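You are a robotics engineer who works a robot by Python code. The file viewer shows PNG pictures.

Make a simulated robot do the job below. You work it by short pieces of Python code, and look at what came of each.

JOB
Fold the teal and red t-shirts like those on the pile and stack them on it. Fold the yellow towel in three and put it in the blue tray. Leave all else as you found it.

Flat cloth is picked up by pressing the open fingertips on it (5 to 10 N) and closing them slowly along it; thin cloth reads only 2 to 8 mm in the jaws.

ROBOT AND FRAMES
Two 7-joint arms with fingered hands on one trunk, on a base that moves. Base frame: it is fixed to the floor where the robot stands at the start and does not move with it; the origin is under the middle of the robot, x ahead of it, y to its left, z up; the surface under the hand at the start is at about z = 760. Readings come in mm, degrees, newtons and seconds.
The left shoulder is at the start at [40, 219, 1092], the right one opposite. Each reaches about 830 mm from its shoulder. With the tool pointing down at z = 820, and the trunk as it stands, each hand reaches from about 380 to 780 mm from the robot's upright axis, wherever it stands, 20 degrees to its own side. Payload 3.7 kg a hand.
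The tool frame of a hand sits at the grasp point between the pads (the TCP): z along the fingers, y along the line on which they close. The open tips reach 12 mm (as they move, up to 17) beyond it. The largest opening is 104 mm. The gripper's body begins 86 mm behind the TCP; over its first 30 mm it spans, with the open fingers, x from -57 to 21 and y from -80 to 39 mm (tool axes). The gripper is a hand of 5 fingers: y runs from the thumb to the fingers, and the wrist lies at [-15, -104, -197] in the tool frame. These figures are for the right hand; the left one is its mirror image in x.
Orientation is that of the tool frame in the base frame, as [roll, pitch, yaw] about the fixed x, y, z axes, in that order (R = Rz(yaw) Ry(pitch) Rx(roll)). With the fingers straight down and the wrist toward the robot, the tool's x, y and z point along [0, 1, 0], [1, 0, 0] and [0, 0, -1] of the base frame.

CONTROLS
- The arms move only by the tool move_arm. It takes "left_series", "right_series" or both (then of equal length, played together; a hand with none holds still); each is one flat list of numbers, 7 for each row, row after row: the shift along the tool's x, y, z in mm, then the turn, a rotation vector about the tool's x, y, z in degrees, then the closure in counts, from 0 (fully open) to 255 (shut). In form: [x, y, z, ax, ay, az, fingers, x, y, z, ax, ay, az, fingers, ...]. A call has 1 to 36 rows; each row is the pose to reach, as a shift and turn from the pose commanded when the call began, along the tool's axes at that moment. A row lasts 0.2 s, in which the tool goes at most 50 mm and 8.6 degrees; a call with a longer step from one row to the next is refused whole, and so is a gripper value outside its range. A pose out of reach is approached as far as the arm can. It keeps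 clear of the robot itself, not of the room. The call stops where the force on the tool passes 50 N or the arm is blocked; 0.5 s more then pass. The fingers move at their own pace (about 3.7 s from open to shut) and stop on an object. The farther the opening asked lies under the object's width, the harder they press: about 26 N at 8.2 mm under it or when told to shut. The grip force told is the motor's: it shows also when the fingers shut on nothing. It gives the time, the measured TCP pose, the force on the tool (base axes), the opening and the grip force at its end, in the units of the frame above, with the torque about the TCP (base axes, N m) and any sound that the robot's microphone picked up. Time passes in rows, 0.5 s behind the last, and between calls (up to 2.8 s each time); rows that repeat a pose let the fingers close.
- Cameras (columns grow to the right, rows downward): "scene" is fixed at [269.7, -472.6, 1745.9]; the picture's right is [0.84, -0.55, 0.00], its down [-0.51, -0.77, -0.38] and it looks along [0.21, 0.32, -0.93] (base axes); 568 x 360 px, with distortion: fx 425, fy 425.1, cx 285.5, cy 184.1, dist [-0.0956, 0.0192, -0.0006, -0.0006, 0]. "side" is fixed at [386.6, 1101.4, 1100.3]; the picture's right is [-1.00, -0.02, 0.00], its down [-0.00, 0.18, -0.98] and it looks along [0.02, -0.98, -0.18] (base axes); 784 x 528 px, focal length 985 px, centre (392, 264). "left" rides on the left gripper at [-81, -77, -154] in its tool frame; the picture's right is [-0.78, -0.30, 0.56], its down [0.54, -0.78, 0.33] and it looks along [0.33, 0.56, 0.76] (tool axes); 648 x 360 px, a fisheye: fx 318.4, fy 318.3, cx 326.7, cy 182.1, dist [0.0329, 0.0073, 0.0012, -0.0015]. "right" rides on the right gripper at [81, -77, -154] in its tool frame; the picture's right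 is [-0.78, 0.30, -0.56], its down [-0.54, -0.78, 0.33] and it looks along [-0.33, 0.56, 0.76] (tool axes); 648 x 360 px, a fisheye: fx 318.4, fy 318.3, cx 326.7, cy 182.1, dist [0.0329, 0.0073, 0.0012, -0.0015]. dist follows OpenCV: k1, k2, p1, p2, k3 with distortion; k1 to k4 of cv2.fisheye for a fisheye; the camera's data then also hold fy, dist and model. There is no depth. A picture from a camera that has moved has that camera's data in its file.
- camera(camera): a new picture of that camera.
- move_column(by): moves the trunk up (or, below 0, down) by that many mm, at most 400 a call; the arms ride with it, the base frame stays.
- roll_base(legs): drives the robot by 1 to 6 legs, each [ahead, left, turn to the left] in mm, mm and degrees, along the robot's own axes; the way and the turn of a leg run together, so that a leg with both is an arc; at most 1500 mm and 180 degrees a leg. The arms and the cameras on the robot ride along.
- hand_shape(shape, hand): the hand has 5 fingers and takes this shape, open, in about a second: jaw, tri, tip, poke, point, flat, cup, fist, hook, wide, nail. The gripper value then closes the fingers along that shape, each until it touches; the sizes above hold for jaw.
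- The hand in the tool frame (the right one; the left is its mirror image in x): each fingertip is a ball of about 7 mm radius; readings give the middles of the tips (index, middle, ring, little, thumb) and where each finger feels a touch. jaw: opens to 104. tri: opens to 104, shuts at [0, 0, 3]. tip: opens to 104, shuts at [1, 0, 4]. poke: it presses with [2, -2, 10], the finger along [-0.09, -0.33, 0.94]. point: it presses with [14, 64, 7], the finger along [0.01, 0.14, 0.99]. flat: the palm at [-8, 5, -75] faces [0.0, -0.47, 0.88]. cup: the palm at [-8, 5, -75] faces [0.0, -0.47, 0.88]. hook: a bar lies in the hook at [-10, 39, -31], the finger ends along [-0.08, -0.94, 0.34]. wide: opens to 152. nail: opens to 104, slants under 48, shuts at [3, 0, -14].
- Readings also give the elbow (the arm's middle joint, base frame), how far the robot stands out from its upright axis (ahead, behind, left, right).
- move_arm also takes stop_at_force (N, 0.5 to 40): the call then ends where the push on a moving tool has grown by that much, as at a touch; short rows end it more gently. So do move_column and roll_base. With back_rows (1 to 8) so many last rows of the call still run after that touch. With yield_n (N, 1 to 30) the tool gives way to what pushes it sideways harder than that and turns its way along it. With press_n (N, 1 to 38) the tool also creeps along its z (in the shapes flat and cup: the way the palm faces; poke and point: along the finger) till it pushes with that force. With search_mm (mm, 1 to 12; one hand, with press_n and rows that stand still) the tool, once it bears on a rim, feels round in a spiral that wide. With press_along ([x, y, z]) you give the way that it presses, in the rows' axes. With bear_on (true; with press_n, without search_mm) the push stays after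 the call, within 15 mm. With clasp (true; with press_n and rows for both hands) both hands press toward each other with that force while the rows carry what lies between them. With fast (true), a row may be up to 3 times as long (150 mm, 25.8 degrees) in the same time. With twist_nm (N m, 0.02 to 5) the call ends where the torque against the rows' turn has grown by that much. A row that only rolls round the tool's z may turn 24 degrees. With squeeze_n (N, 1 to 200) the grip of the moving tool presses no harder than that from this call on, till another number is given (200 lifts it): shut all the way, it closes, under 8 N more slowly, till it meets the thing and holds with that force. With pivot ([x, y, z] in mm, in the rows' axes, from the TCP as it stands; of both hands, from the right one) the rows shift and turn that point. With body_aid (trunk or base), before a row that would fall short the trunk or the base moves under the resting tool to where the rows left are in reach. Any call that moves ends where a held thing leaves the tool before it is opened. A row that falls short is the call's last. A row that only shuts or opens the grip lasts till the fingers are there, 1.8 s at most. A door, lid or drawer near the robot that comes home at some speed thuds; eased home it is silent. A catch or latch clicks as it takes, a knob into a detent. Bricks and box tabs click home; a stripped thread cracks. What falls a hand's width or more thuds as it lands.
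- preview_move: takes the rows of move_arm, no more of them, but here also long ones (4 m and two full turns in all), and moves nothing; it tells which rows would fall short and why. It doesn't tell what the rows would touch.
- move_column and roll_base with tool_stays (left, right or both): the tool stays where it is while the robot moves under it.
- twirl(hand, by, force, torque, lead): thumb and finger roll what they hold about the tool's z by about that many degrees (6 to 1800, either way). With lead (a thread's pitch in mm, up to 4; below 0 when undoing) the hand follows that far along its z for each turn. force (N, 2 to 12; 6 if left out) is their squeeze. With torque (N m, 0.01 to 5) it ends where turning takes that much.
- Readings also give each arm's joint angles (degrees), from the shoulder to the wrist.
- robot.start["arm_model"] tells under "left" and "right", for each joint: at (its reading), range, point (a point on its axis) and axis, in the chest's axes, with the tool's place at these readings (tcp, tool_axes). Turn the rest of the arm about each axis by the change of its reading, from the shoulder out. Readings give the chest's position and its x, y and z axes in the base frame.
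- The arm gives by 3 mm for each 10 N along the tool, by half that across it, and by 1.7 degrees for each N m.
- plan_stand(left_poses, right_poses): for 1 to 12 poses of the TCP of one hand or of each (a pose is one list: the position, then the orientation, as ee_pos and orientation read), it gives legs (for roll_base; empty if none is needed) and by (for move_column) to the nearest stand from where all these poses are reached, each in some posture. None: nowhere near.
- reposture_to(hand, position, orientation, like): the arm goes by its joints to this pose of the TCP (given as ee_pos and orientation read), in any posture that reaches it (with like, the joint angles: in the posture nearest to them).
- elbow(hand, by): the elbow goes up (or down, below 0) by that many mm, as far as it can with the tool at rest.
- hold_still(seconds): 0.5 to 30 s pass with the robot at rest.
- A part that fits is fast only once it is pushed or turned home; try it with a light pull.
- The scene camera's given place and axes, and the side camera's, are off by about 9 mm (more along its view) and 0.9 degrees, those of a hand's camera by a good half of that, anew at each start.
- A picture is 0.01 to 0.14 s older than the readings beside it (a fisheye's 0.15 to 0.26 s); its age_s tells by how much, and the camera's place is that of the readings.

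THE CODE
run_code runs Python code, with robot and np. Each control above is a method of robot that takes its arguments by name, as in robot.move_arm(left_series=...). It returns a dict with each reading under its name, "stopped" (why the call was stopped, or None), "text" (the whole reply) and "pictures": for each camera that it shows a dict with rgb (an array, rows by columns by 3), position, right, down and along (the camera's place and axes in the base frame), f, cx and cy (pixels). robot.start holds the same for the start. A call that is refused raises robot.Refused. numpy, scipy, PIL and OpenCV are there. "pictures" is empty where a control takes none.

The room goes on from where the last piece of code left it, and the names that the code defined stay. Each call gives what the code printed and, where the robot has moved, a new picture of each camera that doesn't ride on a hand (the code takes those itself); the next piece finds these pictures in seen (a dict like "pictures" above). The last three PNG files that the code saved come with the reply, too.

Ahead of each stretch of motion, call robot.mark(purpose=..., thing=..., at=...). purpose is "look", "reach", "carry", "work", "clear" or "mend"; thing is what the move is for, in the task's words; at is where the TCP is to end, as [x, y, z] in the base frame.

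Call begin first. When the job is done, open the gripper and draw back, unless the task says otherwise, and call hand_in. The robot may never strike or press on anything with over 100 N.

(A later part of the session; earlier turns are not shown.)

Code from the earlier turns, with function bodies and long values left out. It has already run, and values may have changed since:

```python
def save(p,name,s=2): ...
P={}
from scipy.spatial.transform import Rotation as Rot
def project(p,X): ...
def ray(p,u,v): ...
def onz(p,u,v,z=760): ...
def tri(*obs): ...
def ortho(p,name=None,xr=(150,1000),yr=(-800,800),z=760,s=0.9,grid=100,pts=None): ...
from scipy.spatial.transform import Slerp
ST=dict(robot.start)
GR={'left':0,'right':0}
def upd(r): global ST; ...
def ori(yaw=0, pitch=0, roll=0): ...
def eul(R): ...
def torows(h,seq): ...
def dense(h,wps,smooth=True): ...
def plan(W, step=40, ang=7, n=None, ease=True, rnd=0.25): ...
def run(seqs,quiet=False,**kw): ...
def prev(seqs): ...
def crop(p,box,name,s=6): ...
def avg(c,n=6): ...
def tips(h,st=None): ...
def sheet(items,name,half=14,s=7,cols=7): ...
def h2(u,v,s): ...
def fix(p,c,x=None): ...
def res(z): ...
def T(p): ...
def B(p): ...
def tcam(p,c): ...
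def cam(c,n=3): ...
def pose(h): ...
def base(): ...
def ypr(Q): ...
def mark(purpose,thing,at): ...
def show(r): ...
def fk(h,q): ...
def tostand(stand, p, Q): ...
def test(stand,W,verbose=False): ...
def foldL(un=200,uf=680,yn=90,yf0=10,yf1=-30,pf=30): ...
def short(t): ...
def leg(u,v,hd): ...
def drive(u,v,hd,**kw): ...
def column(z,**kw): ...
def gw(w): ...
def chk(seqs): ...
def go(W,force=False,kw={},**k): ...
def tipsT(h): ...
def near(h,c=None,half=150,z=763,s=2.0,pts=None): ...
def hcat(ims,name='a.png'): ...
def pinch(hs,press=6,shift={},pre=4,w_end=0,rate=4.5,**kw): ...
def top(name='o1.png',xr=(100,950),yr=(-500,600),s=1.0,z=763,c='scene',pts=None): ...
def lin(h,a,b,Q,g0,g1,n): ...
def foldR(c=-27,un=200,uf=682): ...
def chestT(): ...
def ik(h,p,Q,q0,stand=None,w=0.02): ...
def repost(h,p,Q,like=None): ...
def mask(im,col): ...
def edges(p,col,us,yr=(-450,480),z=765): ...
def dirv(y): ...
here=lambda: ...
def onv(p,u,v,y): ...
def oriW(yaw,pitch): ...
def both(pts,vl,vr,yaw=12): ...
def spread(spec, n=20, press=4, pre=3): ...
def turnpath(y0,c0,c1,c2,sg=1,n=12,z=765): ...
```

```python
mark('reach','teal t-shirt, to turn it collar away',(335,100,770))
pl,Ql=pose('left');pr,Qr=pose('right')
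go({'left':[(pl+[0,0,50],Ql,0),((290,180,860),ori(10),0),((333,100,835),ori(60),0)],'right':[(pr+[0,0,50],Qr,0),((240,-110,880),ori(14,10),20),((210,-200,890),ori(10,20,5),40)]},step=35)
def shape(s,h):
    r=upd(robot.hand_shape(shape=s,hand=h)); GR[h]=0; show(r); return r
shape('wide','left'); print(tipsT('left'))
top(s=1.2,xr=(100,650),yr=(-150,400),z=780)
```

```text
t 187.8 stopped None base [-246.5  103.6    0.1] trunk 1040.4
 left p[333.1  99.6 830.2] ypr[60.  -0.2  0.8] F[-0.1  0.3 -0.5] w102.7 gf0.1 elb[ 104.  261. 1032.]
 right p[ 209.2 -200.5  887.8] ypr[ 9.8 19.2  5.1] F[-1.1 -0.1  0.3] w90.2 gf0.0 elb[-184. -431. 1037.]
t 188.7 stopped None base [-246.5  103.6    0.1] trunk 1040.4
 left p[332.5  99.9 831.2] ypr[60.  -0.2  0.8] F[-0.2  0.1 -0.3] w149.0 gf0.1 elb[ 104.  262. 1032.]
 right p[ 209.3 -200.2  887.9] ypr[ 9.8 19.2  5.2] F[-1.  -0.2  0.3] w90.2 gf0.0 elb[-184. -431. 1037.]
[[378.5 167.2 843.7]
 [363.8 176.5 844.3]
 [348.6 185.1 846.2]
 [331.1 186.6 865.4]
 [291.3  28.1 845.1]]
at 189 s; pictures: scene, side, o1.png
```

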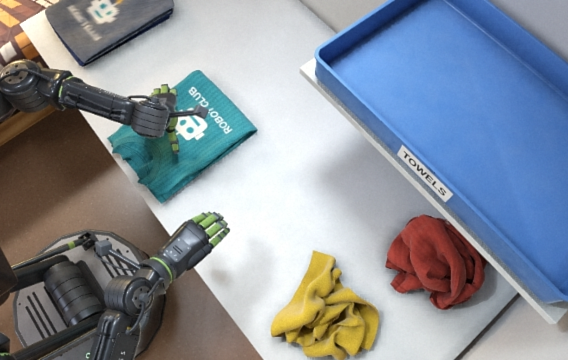

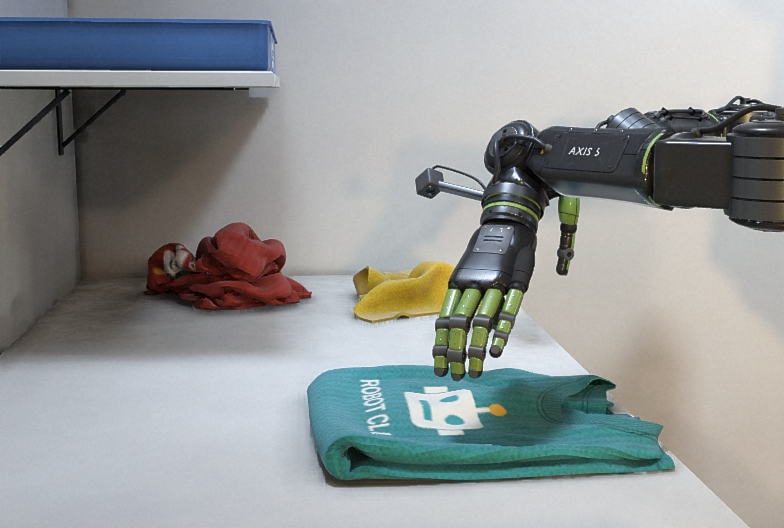

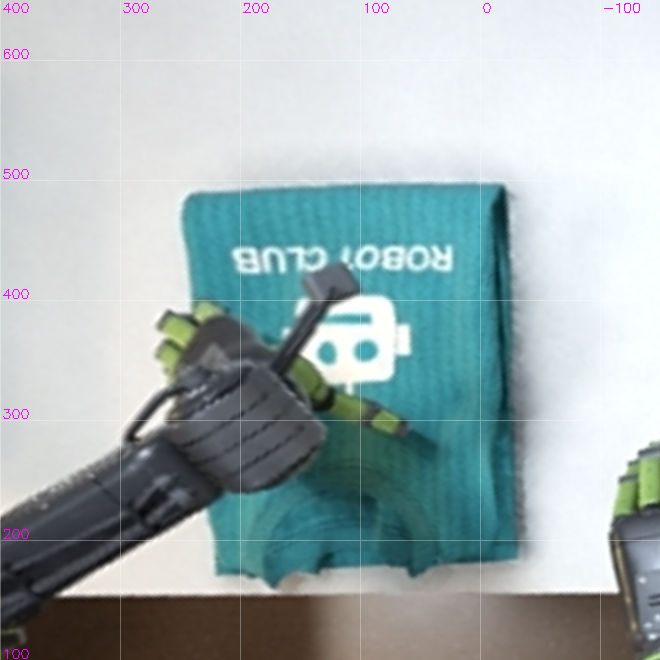

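```python
go({'left':[((334,101,772),ori(60),0)]},step=18,n=4)
pl,Ql=pose('left')
run({'left':[(pl,Ql,0)]*7},press_n=6)
mark('work','teal t-shirt, turn it collar away',(285,250,765))
pl,Ql=pose('left')
sq=plan({'left':[((372,125,pl[2]),ori(30),0),((374,160,pl[2]),ori(-5),0)]},step=14,ang=6.5)
run(sq,press_n=6)
top(s=1.2,xr=(100,650),yr=(-150,480),z=780)
```

```text
t 189.9 stopped None base [-246.5  103.6    0.1] trunk 1040.4
 left p[333.7 100.8 770.8] ypr[60.  -0.1  0.2] F[ 0.1  0.1 -0.1] w151.6 gf0.1 elb[101. 259. 998.]
 right p[ 209.3 -200.2  887.9] ypr[ 9.8 19.2  5.2] F[-0.9 -0.1  0.2] w90.2 gf0.1 elb[-184. -431. 1037.]
t 191.5 stopped None base [-246.6  103.6    0.1] trunk 1040.5
 left p[334.1 101.  762. ] ypr[60.   0.1  0.1] F[-1.3  0.1  5.6] w152.1 gf0.0 elb[ 99. 257. 992.]
 right p[ 209.  -200.2  888.1] ypr[ 9.8 19.2  5.1] F[-0.9 -0.1  0.3] w90.2 gf0.0 elb[-184. -431. 1037.]
t 194.7 stopped None base [-246.5  103.6    0.1] trunk 1040.4
 left p[375.  160.  763.3] ypr[-4.7  0.5 -0.2] F[-0.3  0.6  5.5] w151.8 gf0.1 elb[ 92. 417. 995.]
 right p[ 209.  -200.   888.1] ypr[ 9.8 19.2  5.1] F[-0.9 -0.1  0.3] w90.2 gf0.0 elb[-184. -431. 1037.]
at 196 s; pictures: scene, side, o1.png
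```

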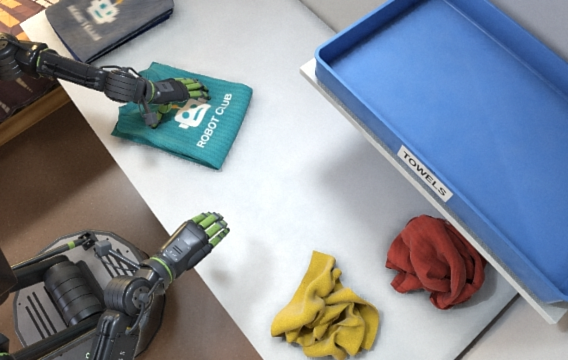

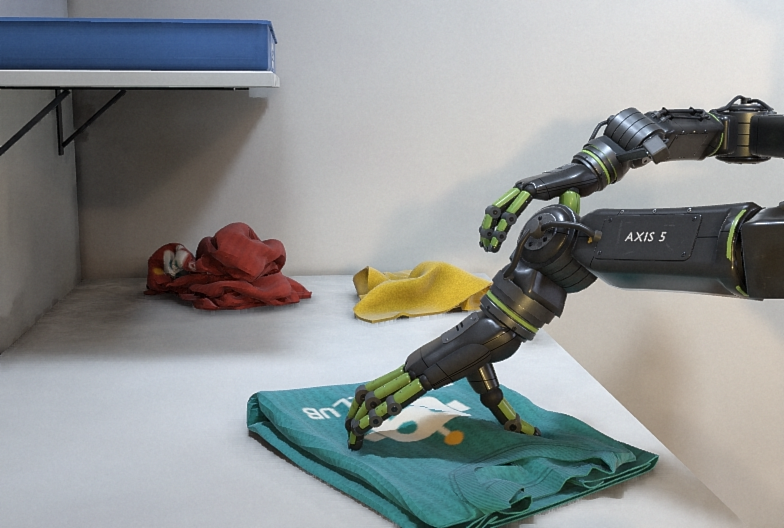

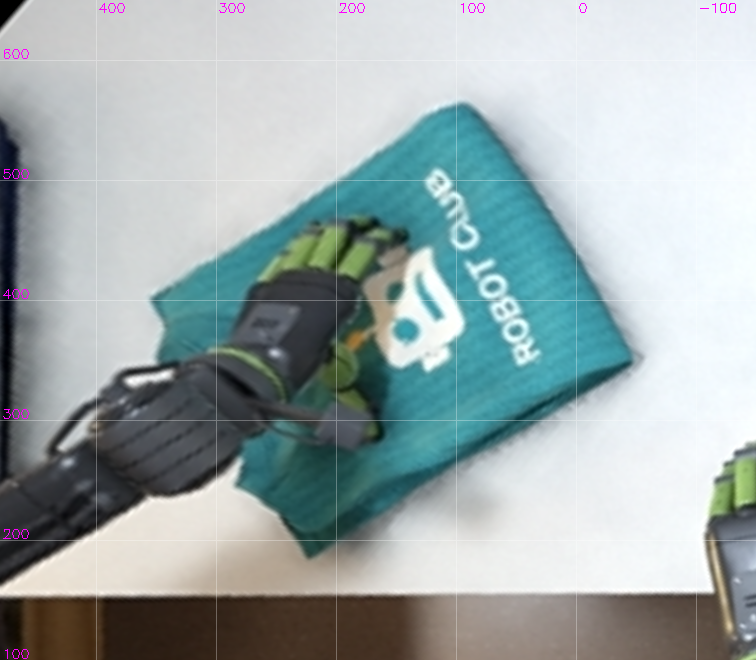

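```python
pl,Ql=pose('left')
sq=plan({'left':[((374,200,pl[2]),ori(-70),0),((362,225,pl[2]),ori(-100),0),((320,245,pl[2]),ori(-127),0)]},step=14,ang=6.5)
if chk(sq): run(sq,press_n=6)
top(s=1.2,xr=(80,650),yr=(-50,560),z=780)
```

```text
t 201.4 stopped None base [-246.5  103.6    0.1] trunk 1040.5
 left p[320.5 245.  761. ] ypr[-126.7    0.5   -0.3] F[ 1.9 -0.9  5.7] w151.6 gf0.1 elb[105. 348. 990.]
 right p[ 209.2 -200.1  888.1] ypr[ 9.8 19.2  5.2] F[-0.9 -0.2  0.4] w90.2 gf0.1 elb[-184. -431. 1037.]
at 202 s; pictures: scene, side, o1.png
```

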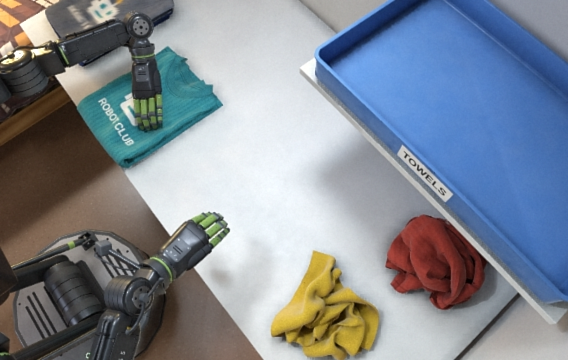

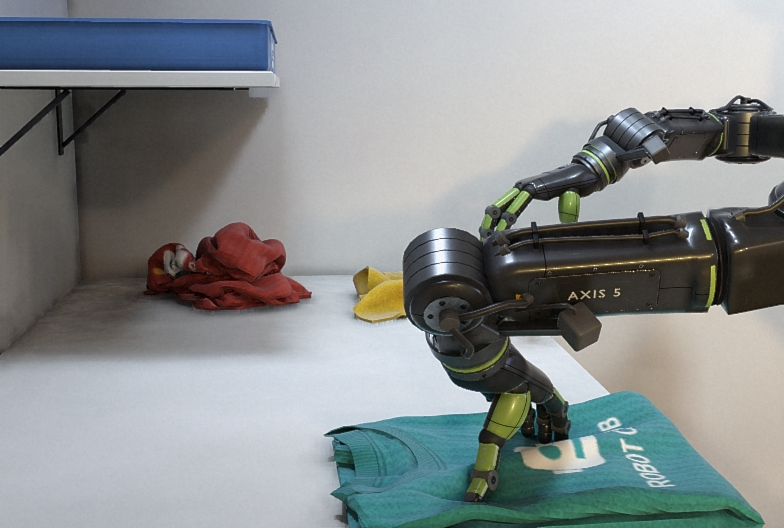

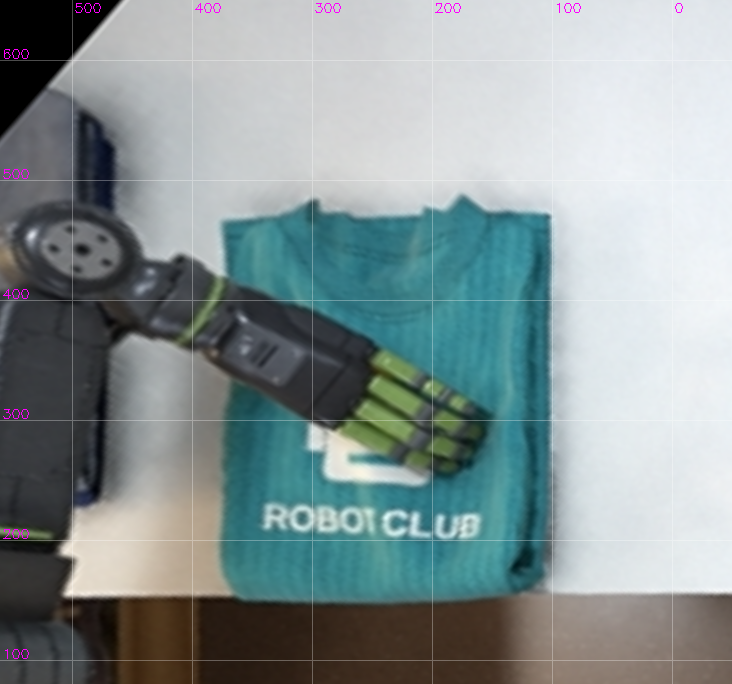

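```python
pl,Ql=pose('left')
run({'left':lin('left',pl,pl+[-40,0,0],Ql,0,0,5)},press_n=6)
mark('clear','teal t-shirt',(215,370,880))
pl,Ql=pose('left')
go({'left':[(pl+[0,0,50],Ql,0),((250,320,870),ori(-70,10),0),((215,370,880),ori(-10,35),0)]},step=35,ang=8)
shape('jaw','left')
top(s=1.2,xr=(50,650),yr=(-50,560),z=780)
cam('left');cam('right'); hcat([P['left']['rgb'],P['right']['rgb']],'a.png')
```

```text
t 203.4 stopped None base [-246.5  103.6    0.1] trunk 1040.5
 left p[280.1 245.6 761. ] ypr[-127.1    0.4   -0.1] F[3.  0.5 6.4] w152.1 gf0.0 elb[ 82. 428. 961.]
 right p[ 209.2 -200.3  888. ] ypr[ 9.8 19.2  5.1] F[-0.8 -0.   0.3] w90.2 gf0.0 elb[-184. -432. 1038.]
t 208.5 stopped None base [-246.5  103.6    0.1] trunk 1041.1
 left p[214.9 369.2 877.2] ypr[-10.4  34.8   0.2] F[ 0.2  0.3 -0.7] w151.8 gf0.0 elb[-170.  638. 1016.]
 right p[ 208.4 -199.4  888.6] ypr[ 9.8 19.3  5.1] F[-0.9  0.   0.4] w90.2 gf0.1 elb[-184. -432. 1038.]
t 209.4 stopped None base [-246.5  103.6    0.1] trunk 1041.1
 left p[214.9 369.  877.2] ypr[-10.5  34.8   0.1] F[-0.1  0.2 -0.6] w98.8 gf0.1 elb[-170.  638. 1016.]
 right p[ 208.3 -199.4  888.6] ypr[ 9.8 19.3  5.1] F[-1.  -0.1  0.6] w90.2 gf0.1 elb[-184. -432. 1038.]
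at 209 s; pictures: scene, side, o1.png, a.png
```

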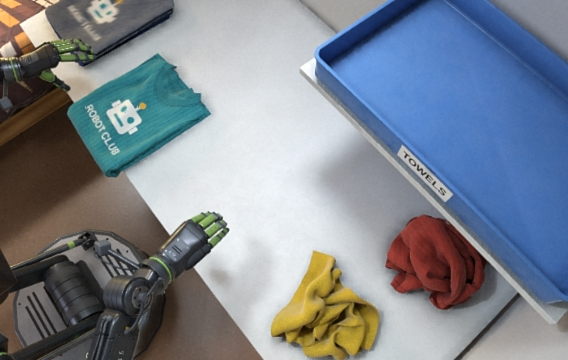

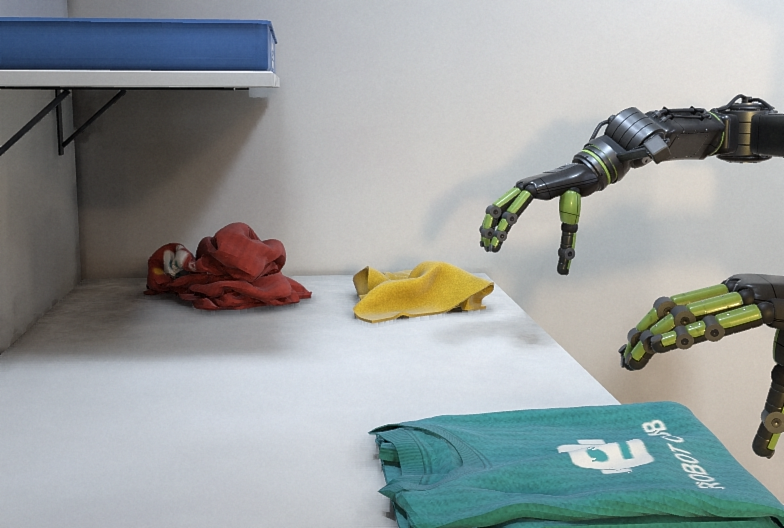

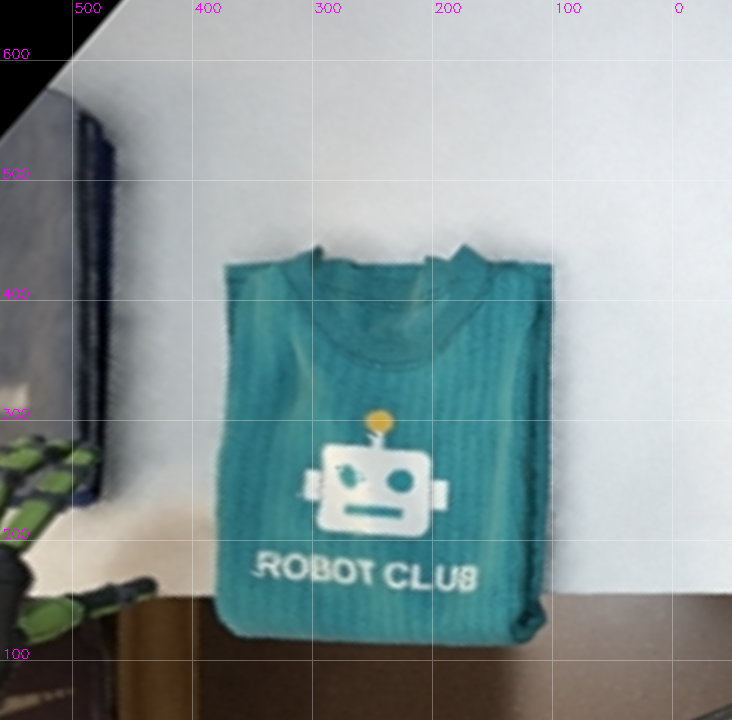

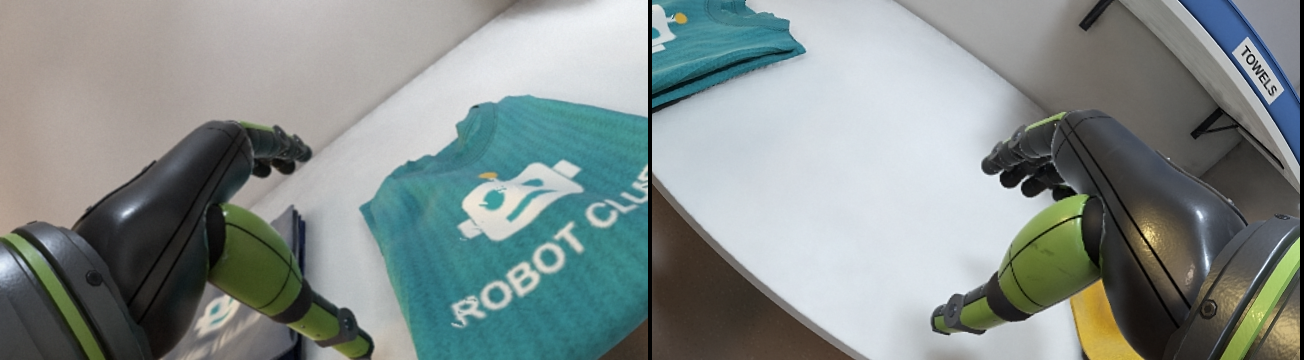

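```python
for z in (0,150,300,450,550): print(z,onz(P['scene'],2,145,z),onz(P['scene'],68,103,z),onz(P['scene'],2,125,z))
crop(P['scene'],(0,60,160,200),'a.png',5)
def pair(pts,vc,half,toe=10,g=255):
    return {'left':[((u,vc+half,z),ori(0,p,-toe),g) for u,z,p in pts],'right':[((u,vc-half,z),ori(0,p,toe),g) for u,z,p in pts]}
pick=[(60,860,60),(70,772,80),(136,770,80),(165,850,60),(250,980,40),(330,1100,28),(380,1175,25)]
for ub in (-340,-380,-420):
    print(ub,[short(test((ub,240,0,z),pair(pick,240,100))) for z in (1040,1090)])
place=[(575,1175,25),(565,1130,28),(470,1040,40),(350,920,58),(270,830,72),(262,822,75),(215,822,75)]
for ub in (-170,-200,-230,-260):
    print(ub,[short(test((ub,540,5,z),pair(place,610,100))) for z in (1040,1090,1140)])
```

```text
0 [-288.1 1105.3   -0. ] [  86.7 1100.2    0. ] [-240.7 1212.4    0. ]
150 [-245.9  968.4  150. ] [ 97.  963.7 150. ] [-202.6 1066.4  150. ]
300 [-203.8  831.5  300. ] [107.2 827.3 300. ] [-164.5  920.5  300. ]
450 [-161.7  694.7  450. ] [117.4 690.9 450. ] [-126.4  774.5  450. ]
550 [-133.6  603.4  550. ] [124.3 599.9 550. ] [-101.   677.2  550. ]
-340 ['L:1:joint 4 at i;R:1,2:joint 4 at i', 'R:1:joint 4 at i']
-380 ['ok', 'ok']
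-420 ['L:7:the arm is s;R:7:the arm is s', 'L:7:the arm is s;R:7:the arm is s']
-170 ['ok', 'ok', 'ok']
-200 ['L:1:the arm is s;R:1:the arm is s', 'L:1:the arm is s', 'ok']
-230 ['L:1,2:the arm is s;R:1:the arm is s', 'L:1,2:the arm is s;R:1:the arm is s', 'L:1:the arm is s']
-260 ['L:1,2:the arm is s;R:1,2:the arm is s', 'L:1,2:the arm is s;R:1,2:the arm is s', 'L:1,2:the arm is s;R:1:the arm is s']
at 209 s; pictures: scene, side, a.png
```

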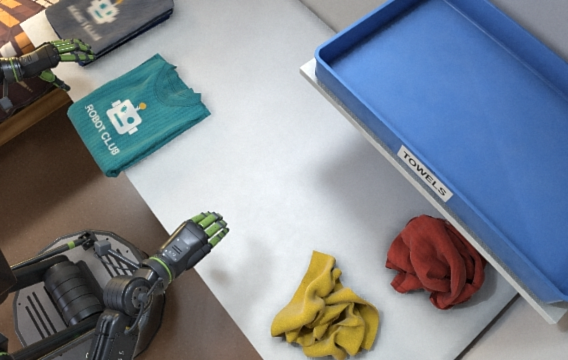

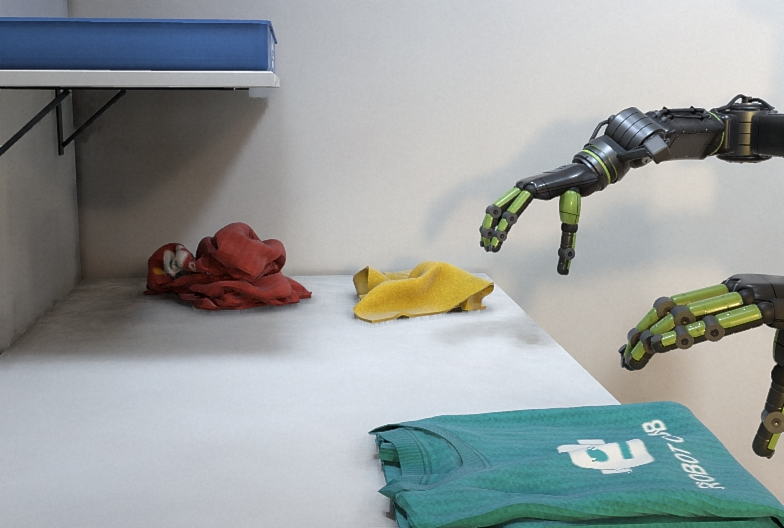

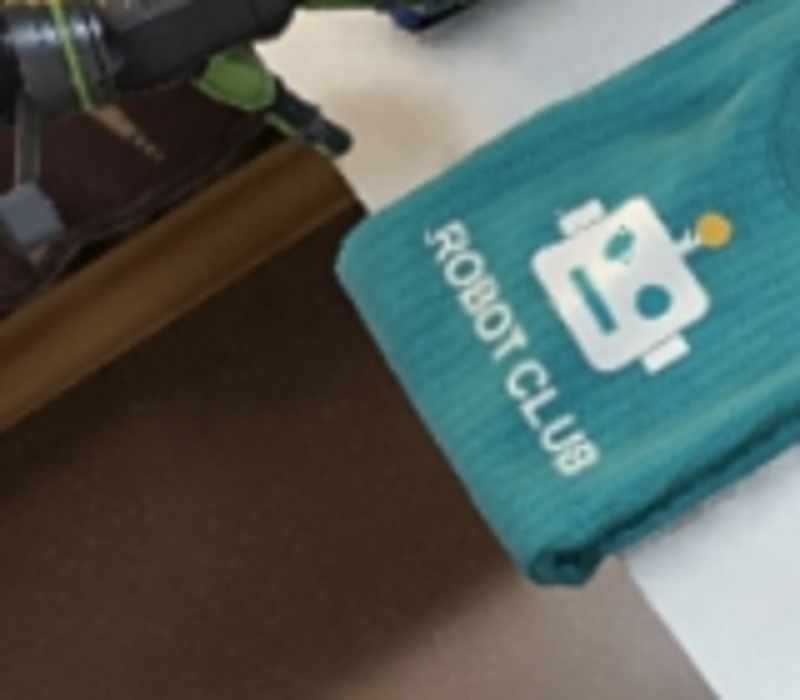

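```python
def handcam(h,p,Q):
    p0,Q0=pose(h); c=P[h]; q=dict(c); Rr=Q*Q0.inv()
    q['position']=np.asarray(p)+Rr.apply(c['position']-p0)
    for k in ('right','down','along'): q[k]=Rr.apply(c[k])
    return q
c14=handcam('right',[193.6,267.9,815.5],ori(89.8,0,0.3))
for z in (0,100,150,200,250,300): print(z,onz(c14,137,1,z),onz(c14,293,105,z),onz(P['scene'],68,103,z)[1])
print('leg foot',onz(c14,358/1.5,(790-540)/1.5,0))
```

```text
0 [-537.8 1108.5    0. ] [ 267.4 1120.2    0. ] 1100.1572294758794
100 [-470.4 1013.8  100. ] [ 251.6 1024.3  100. ] 1009.2084489982731
150 [-436.8  966.5  150. ] [243.8 976.4 150. ] 963.7340587594697
200 [-403.1  919.1  200. ] [235.9 928.4 200. ] 918.2596685206665
250 [-369.4  871.8  250. ] [228.  880.5 250. ] 872.7852782818632
300 [-335.7  824.4  300. ] [220.1 832.5 300. ] 827.31088804306
leg foot [205.4 733.2   0. ]
at 209 s; pictures: none, as the robot has not moved
```

```python
for st in [(-165,490,8,1090),(-165,500,10,1090),(-165,470,12,1090),(-175,500,8,1120)]: print(st,short(test(st,pair(place,610,100))))
mark('reach','teal t-shirt, fold edge',(136,340,772))
drive(-375,240,0)
g=gw(62)
W={'left':[((55,400,830),ori(-3,60,-6),g),((70,340,778),ori(0,80,-10),g)],'right':[((60,40,840),ori(4,55,8),g),((70,140,778),ori(0,80,10),g)]}
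go(W,step=35)
print(tipsT('left'),tipsT('right'))
cam('left');cam('right'); hcat([P['left']['rgb'],P['right']['rgb']],'a.png')
```

```text
(-165, 490, 8, 1090) ok
(-165, 500, 10, 1090) ok
(-165, 470, 12, 1090) L:1:the arm is s
(-175, 500, 8, 1120) ok
t 211.4 stopped None base [-374.4  240.8   -0.2] trunk 1041.3
 left p[ 88.8 504.4 877.3] ypr[-10.5  34.9   0.1] F[ 0.2  0.1 -0.7] w102.7 gf0.1 elb[-296.  773. 1016.]
 right p[ 80.6 -63.6 888.8] ypr[ 9.8 19.3  5. ] F[-1.1  0.   0.8] w90.2 gf0.1 elb[-311. -297. 1038.]
t 214.6 stopped None base [-374.4  240.9   -0.2] trunk 1041.5
 left p[ 69.9 339.6 778.1] ypr[  0.9  79.7 -10.7] F[ 0.3  0.1 -1.1] w61.4 gf0.0 elb[-256.  642.  795.]
 right p[ 71.7 138.2 777.5] ypr[ 0.8 80.1  9.3] F[-2.6 -0.2  2.7] w61.9 gf0.1 elb[-240. -168.  805.]
[[ 79.6 333.  814.7]
 [ 83.1 348.6 814.2]
 [ 81.5 367.9 815.9]
 [ 72.1 383.7 819.4]
 [ 65.8 339.2 739.1]] [[ 80.8 144.8 814.7]
 [ 83.4 127.7 814. ]
 [ 83.2 112.2 815.1]
 [ 74.5  93.8 819.8]
 [ 67.7 138.2 738.1]]
at 215 s; pictures: scene, side, a.png
```

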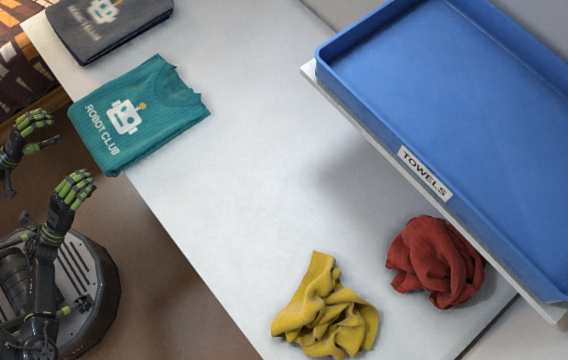

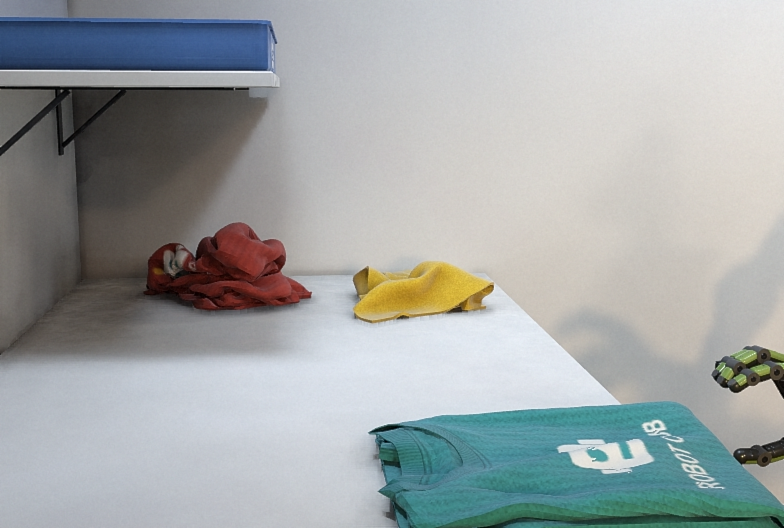

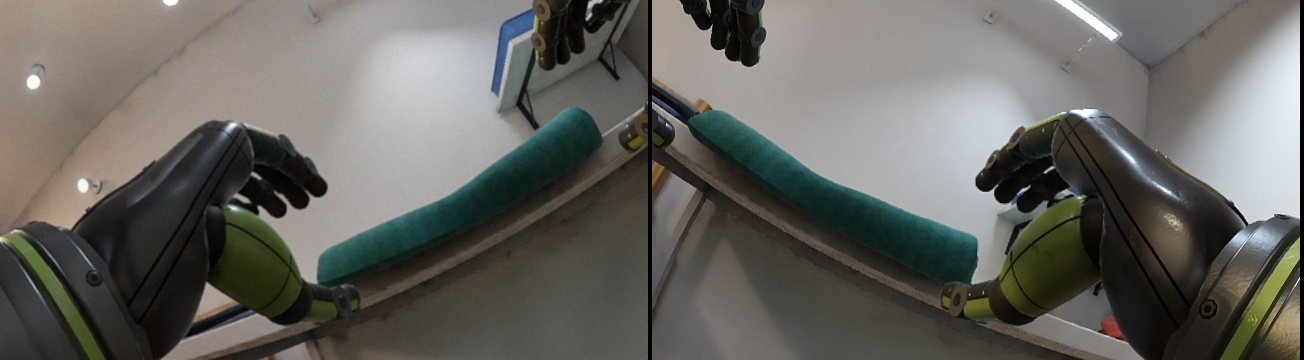

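```python
def onu(p,u,v,x):
    o,d=ray(p,u,v); return o+d*(x-o[0])/d[0]
print([onu(P['left'],*a,124) for a in [(325,250),(322,283),(580,108),(602,145)]],[onu(P['right'],a[0]-652,a[1],124) for a in [(970,233),(972,280),(712,111),(693,130)]])
QL=ori(0,80,-10);QR=ori(0,80,10)
pl,_=pose('left');pr,_=pose('right')
sq={'left':lin('left',pl,(134,340,777),QL,g,g,4)+lin('left',(134,340,777),(137,340,769),QL,g,255,12)+[((137,340,769),QL,255)]*3,
    'right':lin('right',pr,(134,140,777),QR,g,g,4)+lin('right',(134,140,777),(137,140,769),QR,g,255,12)+[((137,140,769),QR,255)]*3}
if chk(sq): run(sq)
print(tipsT('left'),tipsT('right'))
cam('left');cam('right'); hcat([P['left']['rgb'],P['right']['rgb']],'a.png')
```

```text
[array([124. , 359.7, 785.2]), array([124. , 372.2, 762.3]), array([124. , 124.1, 786.4]), array([124. , 127.7, 752.3])] [array([124. , 130.2, 790.9]), array([124. , 114.8, 758.8]), array([124. , 356.4, 776.6]), array([124. , 360.5, 755.9])]
t 220.6 stopped None base [-374.5  240.8   -0.2] trunk 1041.5
 left p[137.4 340.  769.1] ypr[-2.7 80.1 -7.6] F[ 0.1 -0.2  0.9] w9.6 gf26.4 elb[-222.  623.  794.]
 right p[137.4 140.2 768.6] ypr[-1.4 79.8 11.4] F[-3.  -0.4  3.6] w9.6 gf25.8 elb[-207. -147.  804.]
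[[142.9 335.2 781.6]
 [143.7 350.4 780.8]
 [144.7 367.  777.6]
 [135.4 384.2 779.4]
 [136.9 339.  765.3]] [[142.5 146.1 780.5]
 [144.  129.8 780.9]
 [144.9 113.6 775.7]
 [134.9  96.8 777.8]
 [137.2 141.1 763.4]]
at 221 s; pictures: scene, side, a.png
```

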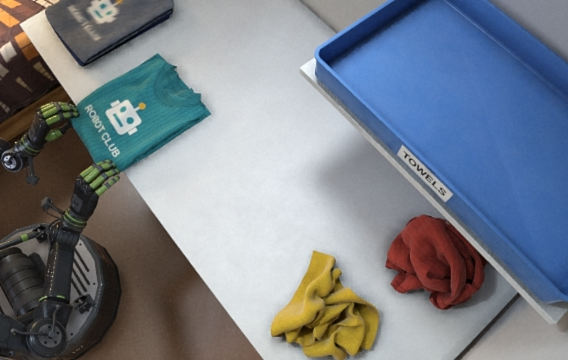

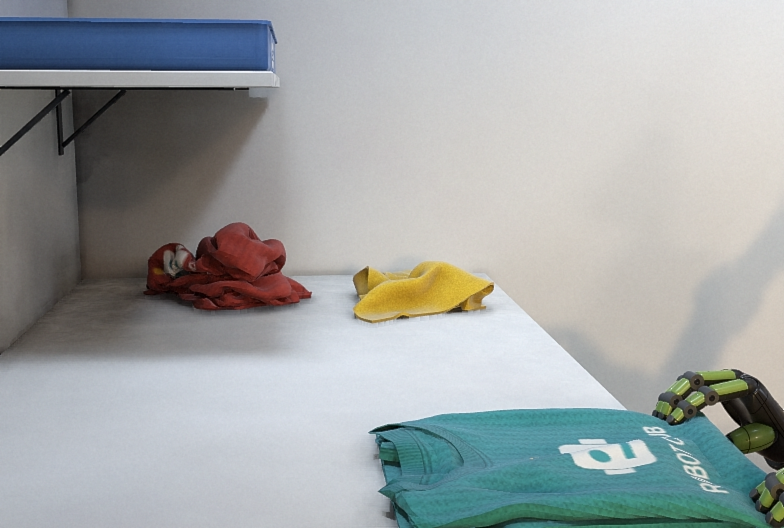

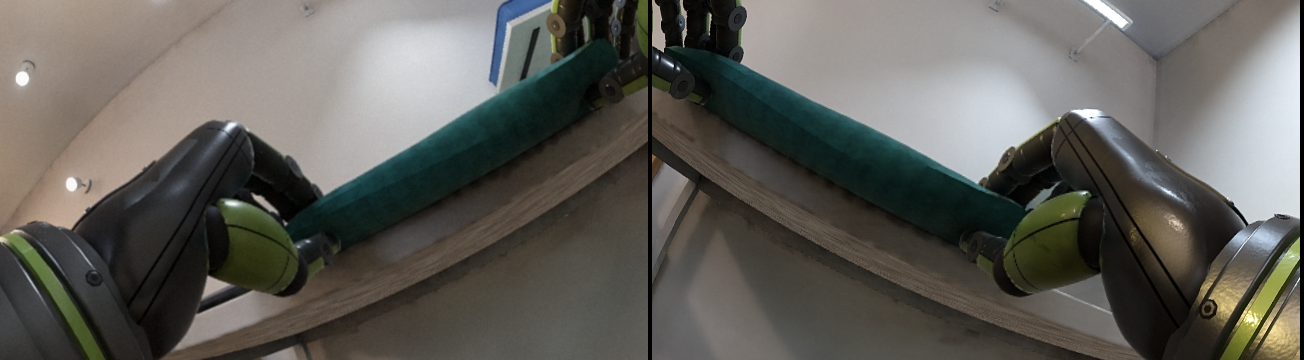

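```python
mark('carry','teal t-shirt, onto the pile',(262,710,822))
go(pair([(140,800,76),(155,860,58),(200,965,38),(255,1065,26),(290,1160,22)],240,100),step=30)
cam('left');cam('right'); hcat([P['left']['rgb'],P['right']['rgb']],'a.png')
```

```text
t 225.2 stopped None base [-374.5  240.8   -0.2] trunk 1041.2
 left p[ 289.4  342.2 1160. ] ypr[  0.1  22.1 -10. ] F[ 0.1 -0.4 -1.5] w7.8 gf26.2 elb[ -30.  537. 1092.]
 right p[ 288.9  139.8 1159.7] ypr[-0.1 22.   9.7] F[-1.  -0.1 -0.2] w4.9 gf25.9 elb[ -35.  -64. 1104.]
at 228 s; pictures: scene, side, a.png
```

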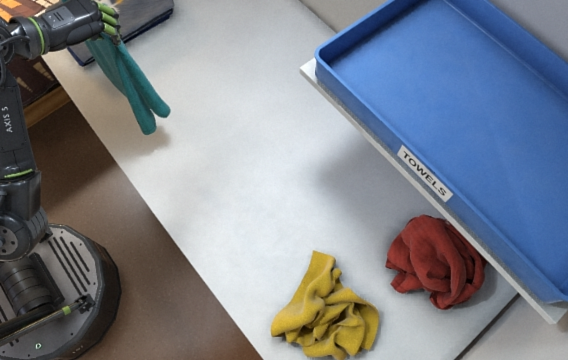

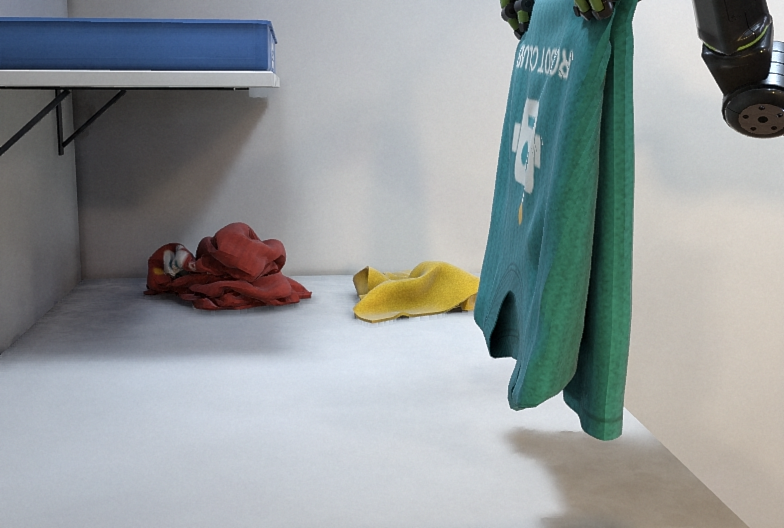

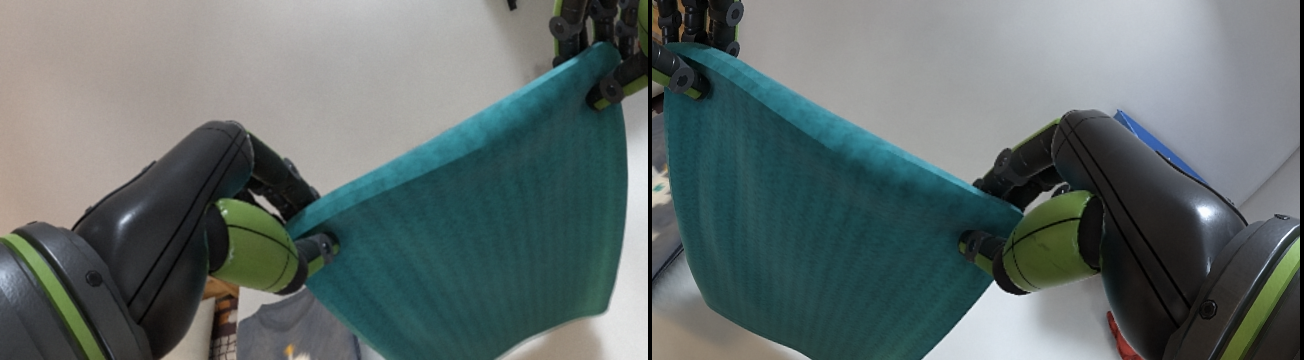

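```python
drive(-160,492,8)
go(pair([(575,1145,25)],610,100),step=25)
cam('left');cam('right'); hcat([P['left']['rgb'],P['right']['rgb']],'a.png')
hcat([ortho(P['left'],None,xr=(200,750),yr=(380,850),z=798,s=1.1),ortho(P['right'],None,xr=(200,750),yr=(380,850),z=798,s=1.1)],'b.png')
```

```text
t 234.0 stopped None base [-158.   490.4    8.1] trunk 1041.3
 left p[ 483.   689.5 1160.1] ypr[  8.5  22.1 -10.2] F[ 0.3 -0.2 -1.1] w7.8 gf26.5 elb[ 139.  835. 1092.]
 right p[ 512.5  489.4 1159.9] ypr[ 8.2 21.9  9.7] F[-1.1  0.  -0.3] w4.9 gf25.7 elb[ 222.  240. 1104.]
t 237.0 stopped None base [-158.   490.4    8.1] trunk 1041.2
 left p[ 575.1  710.1 1144.9] ypr[-0.1 24.9 -9.9] F[ 0.2  0.1 -1.7] w7.8 gf26.1 elb[ 150.  785. 1119.]
 right p[ 575.3  510.  1144.3] ypr[ 0.2 25.2  9.8] F[-1.5 -0.4  0.1] w4.9 gf25.7 elb[ 222.  290. 1110.]
at 240 s; pictures: scene, side, a.png, b.png
```

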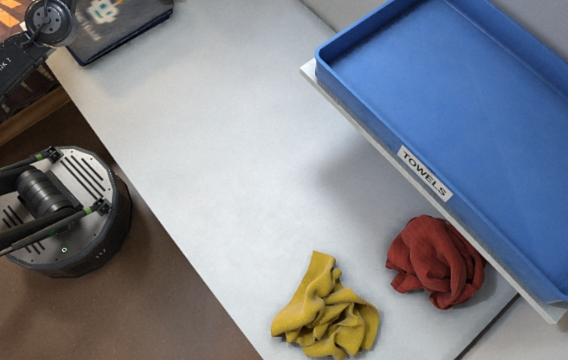

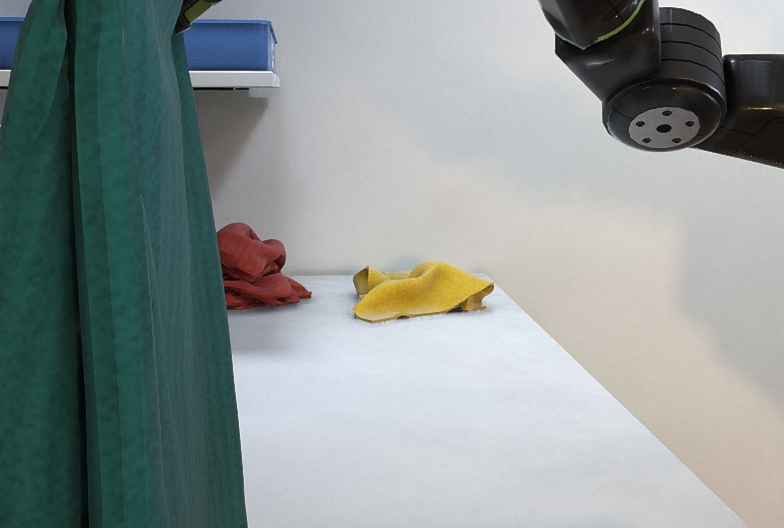

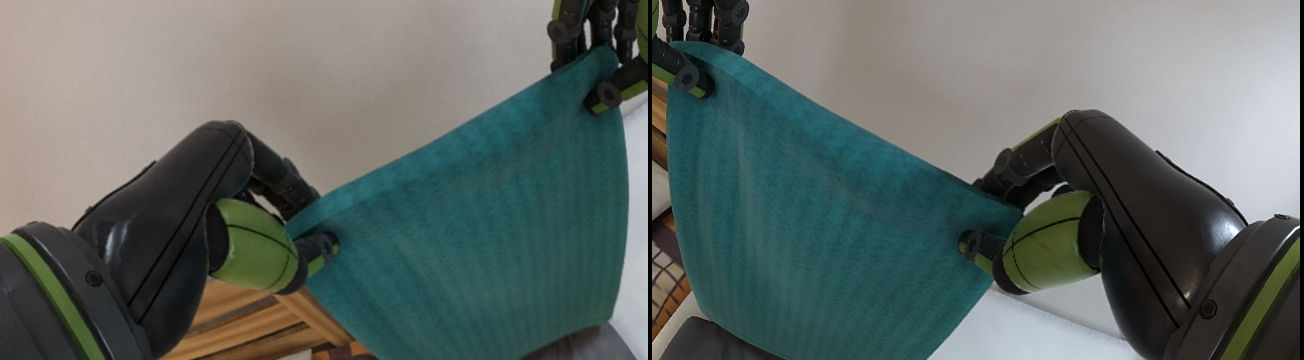

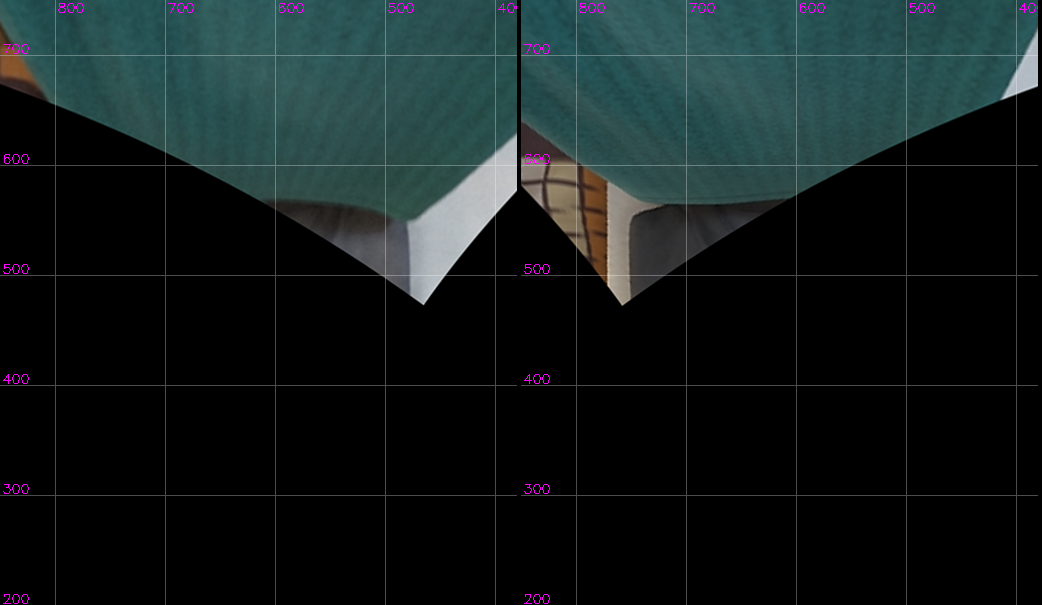

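```python
go(pair([(586,1124,25),(570,1108,27),(530,1085,32),(480,1046,39),(420,992,47)],613,100),step=18,rnd=0.15)
cam('left');cam('right'); hcat([P['left']['rgb'],P['right']['rgb']],'a.png'); cam('scene'); crop(P['scene'],(0,0,220,110),'b.png',4)
```

```text
t 247.4 stopped None base [-158.   490.4    8.1] trunk 1041.1
 left p[420.6 712.1 991.6] ypr[  0.1  46.8 -10. ] F[ 0.5 -0.2 -1.5] w7.8 gf26.4 elb[ 27. 931. 892.]
 right p[418.9 513.9 992.4] ypr[-0.3 46.8 10.6] F[-1.7 -0.3  1. ] w3.1 gf25.8 elb[203. 185. 957.]
at 248 s; pictures: scene, side, a.png, b.png
```

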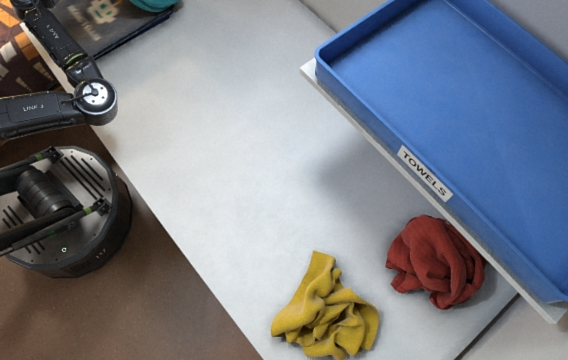

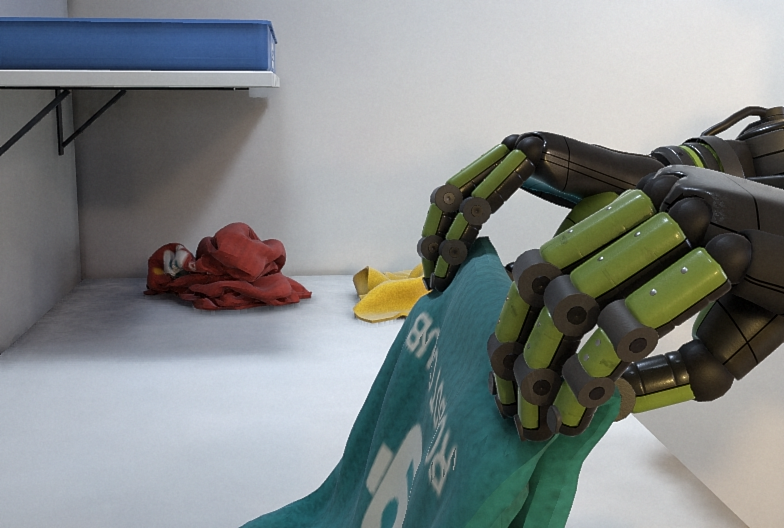

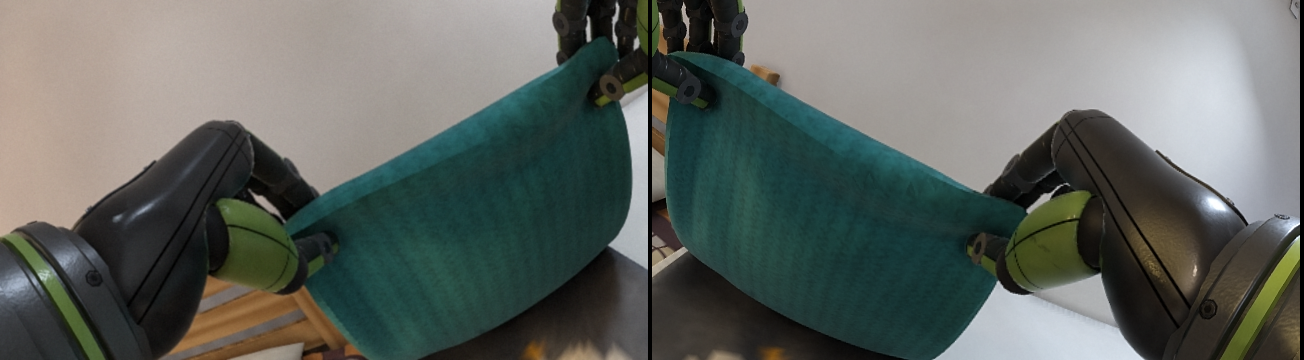

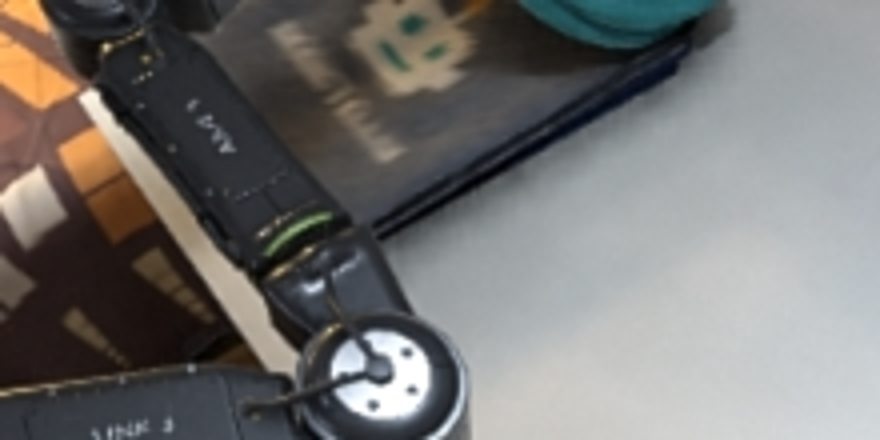

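```python
go(pair([(355,930,56),(300,868,66),(270,823,72)],613,100),step=20,rnd=0.15)
cam('left');cam('right'); hcat([P['left']['rgb'],P['right']['rgb']],'a.png'); cam('scene'); crop(P['scene'],(0,0,220,110),'b.png',4)
```

```text
t 251.4 stopped None base [-158.   490.4    8.1] trunk 1041.6
 left p[271.1 713.1 822.4] ypr[  0.7  72.2 -10.9] F[ 0.7 -0.3 -1.2] w7.8 gf26.2 elb[-233.  751.  738.]
 right p[271.  512.7 823. ] ypr[ 1.2 72.   8.8] F[-2.4 -0.3  2.4] w3.4 gf26.2 elb[124. 181. 827.]
at 252 s; pictures: scene, side, a.png, b.png
```

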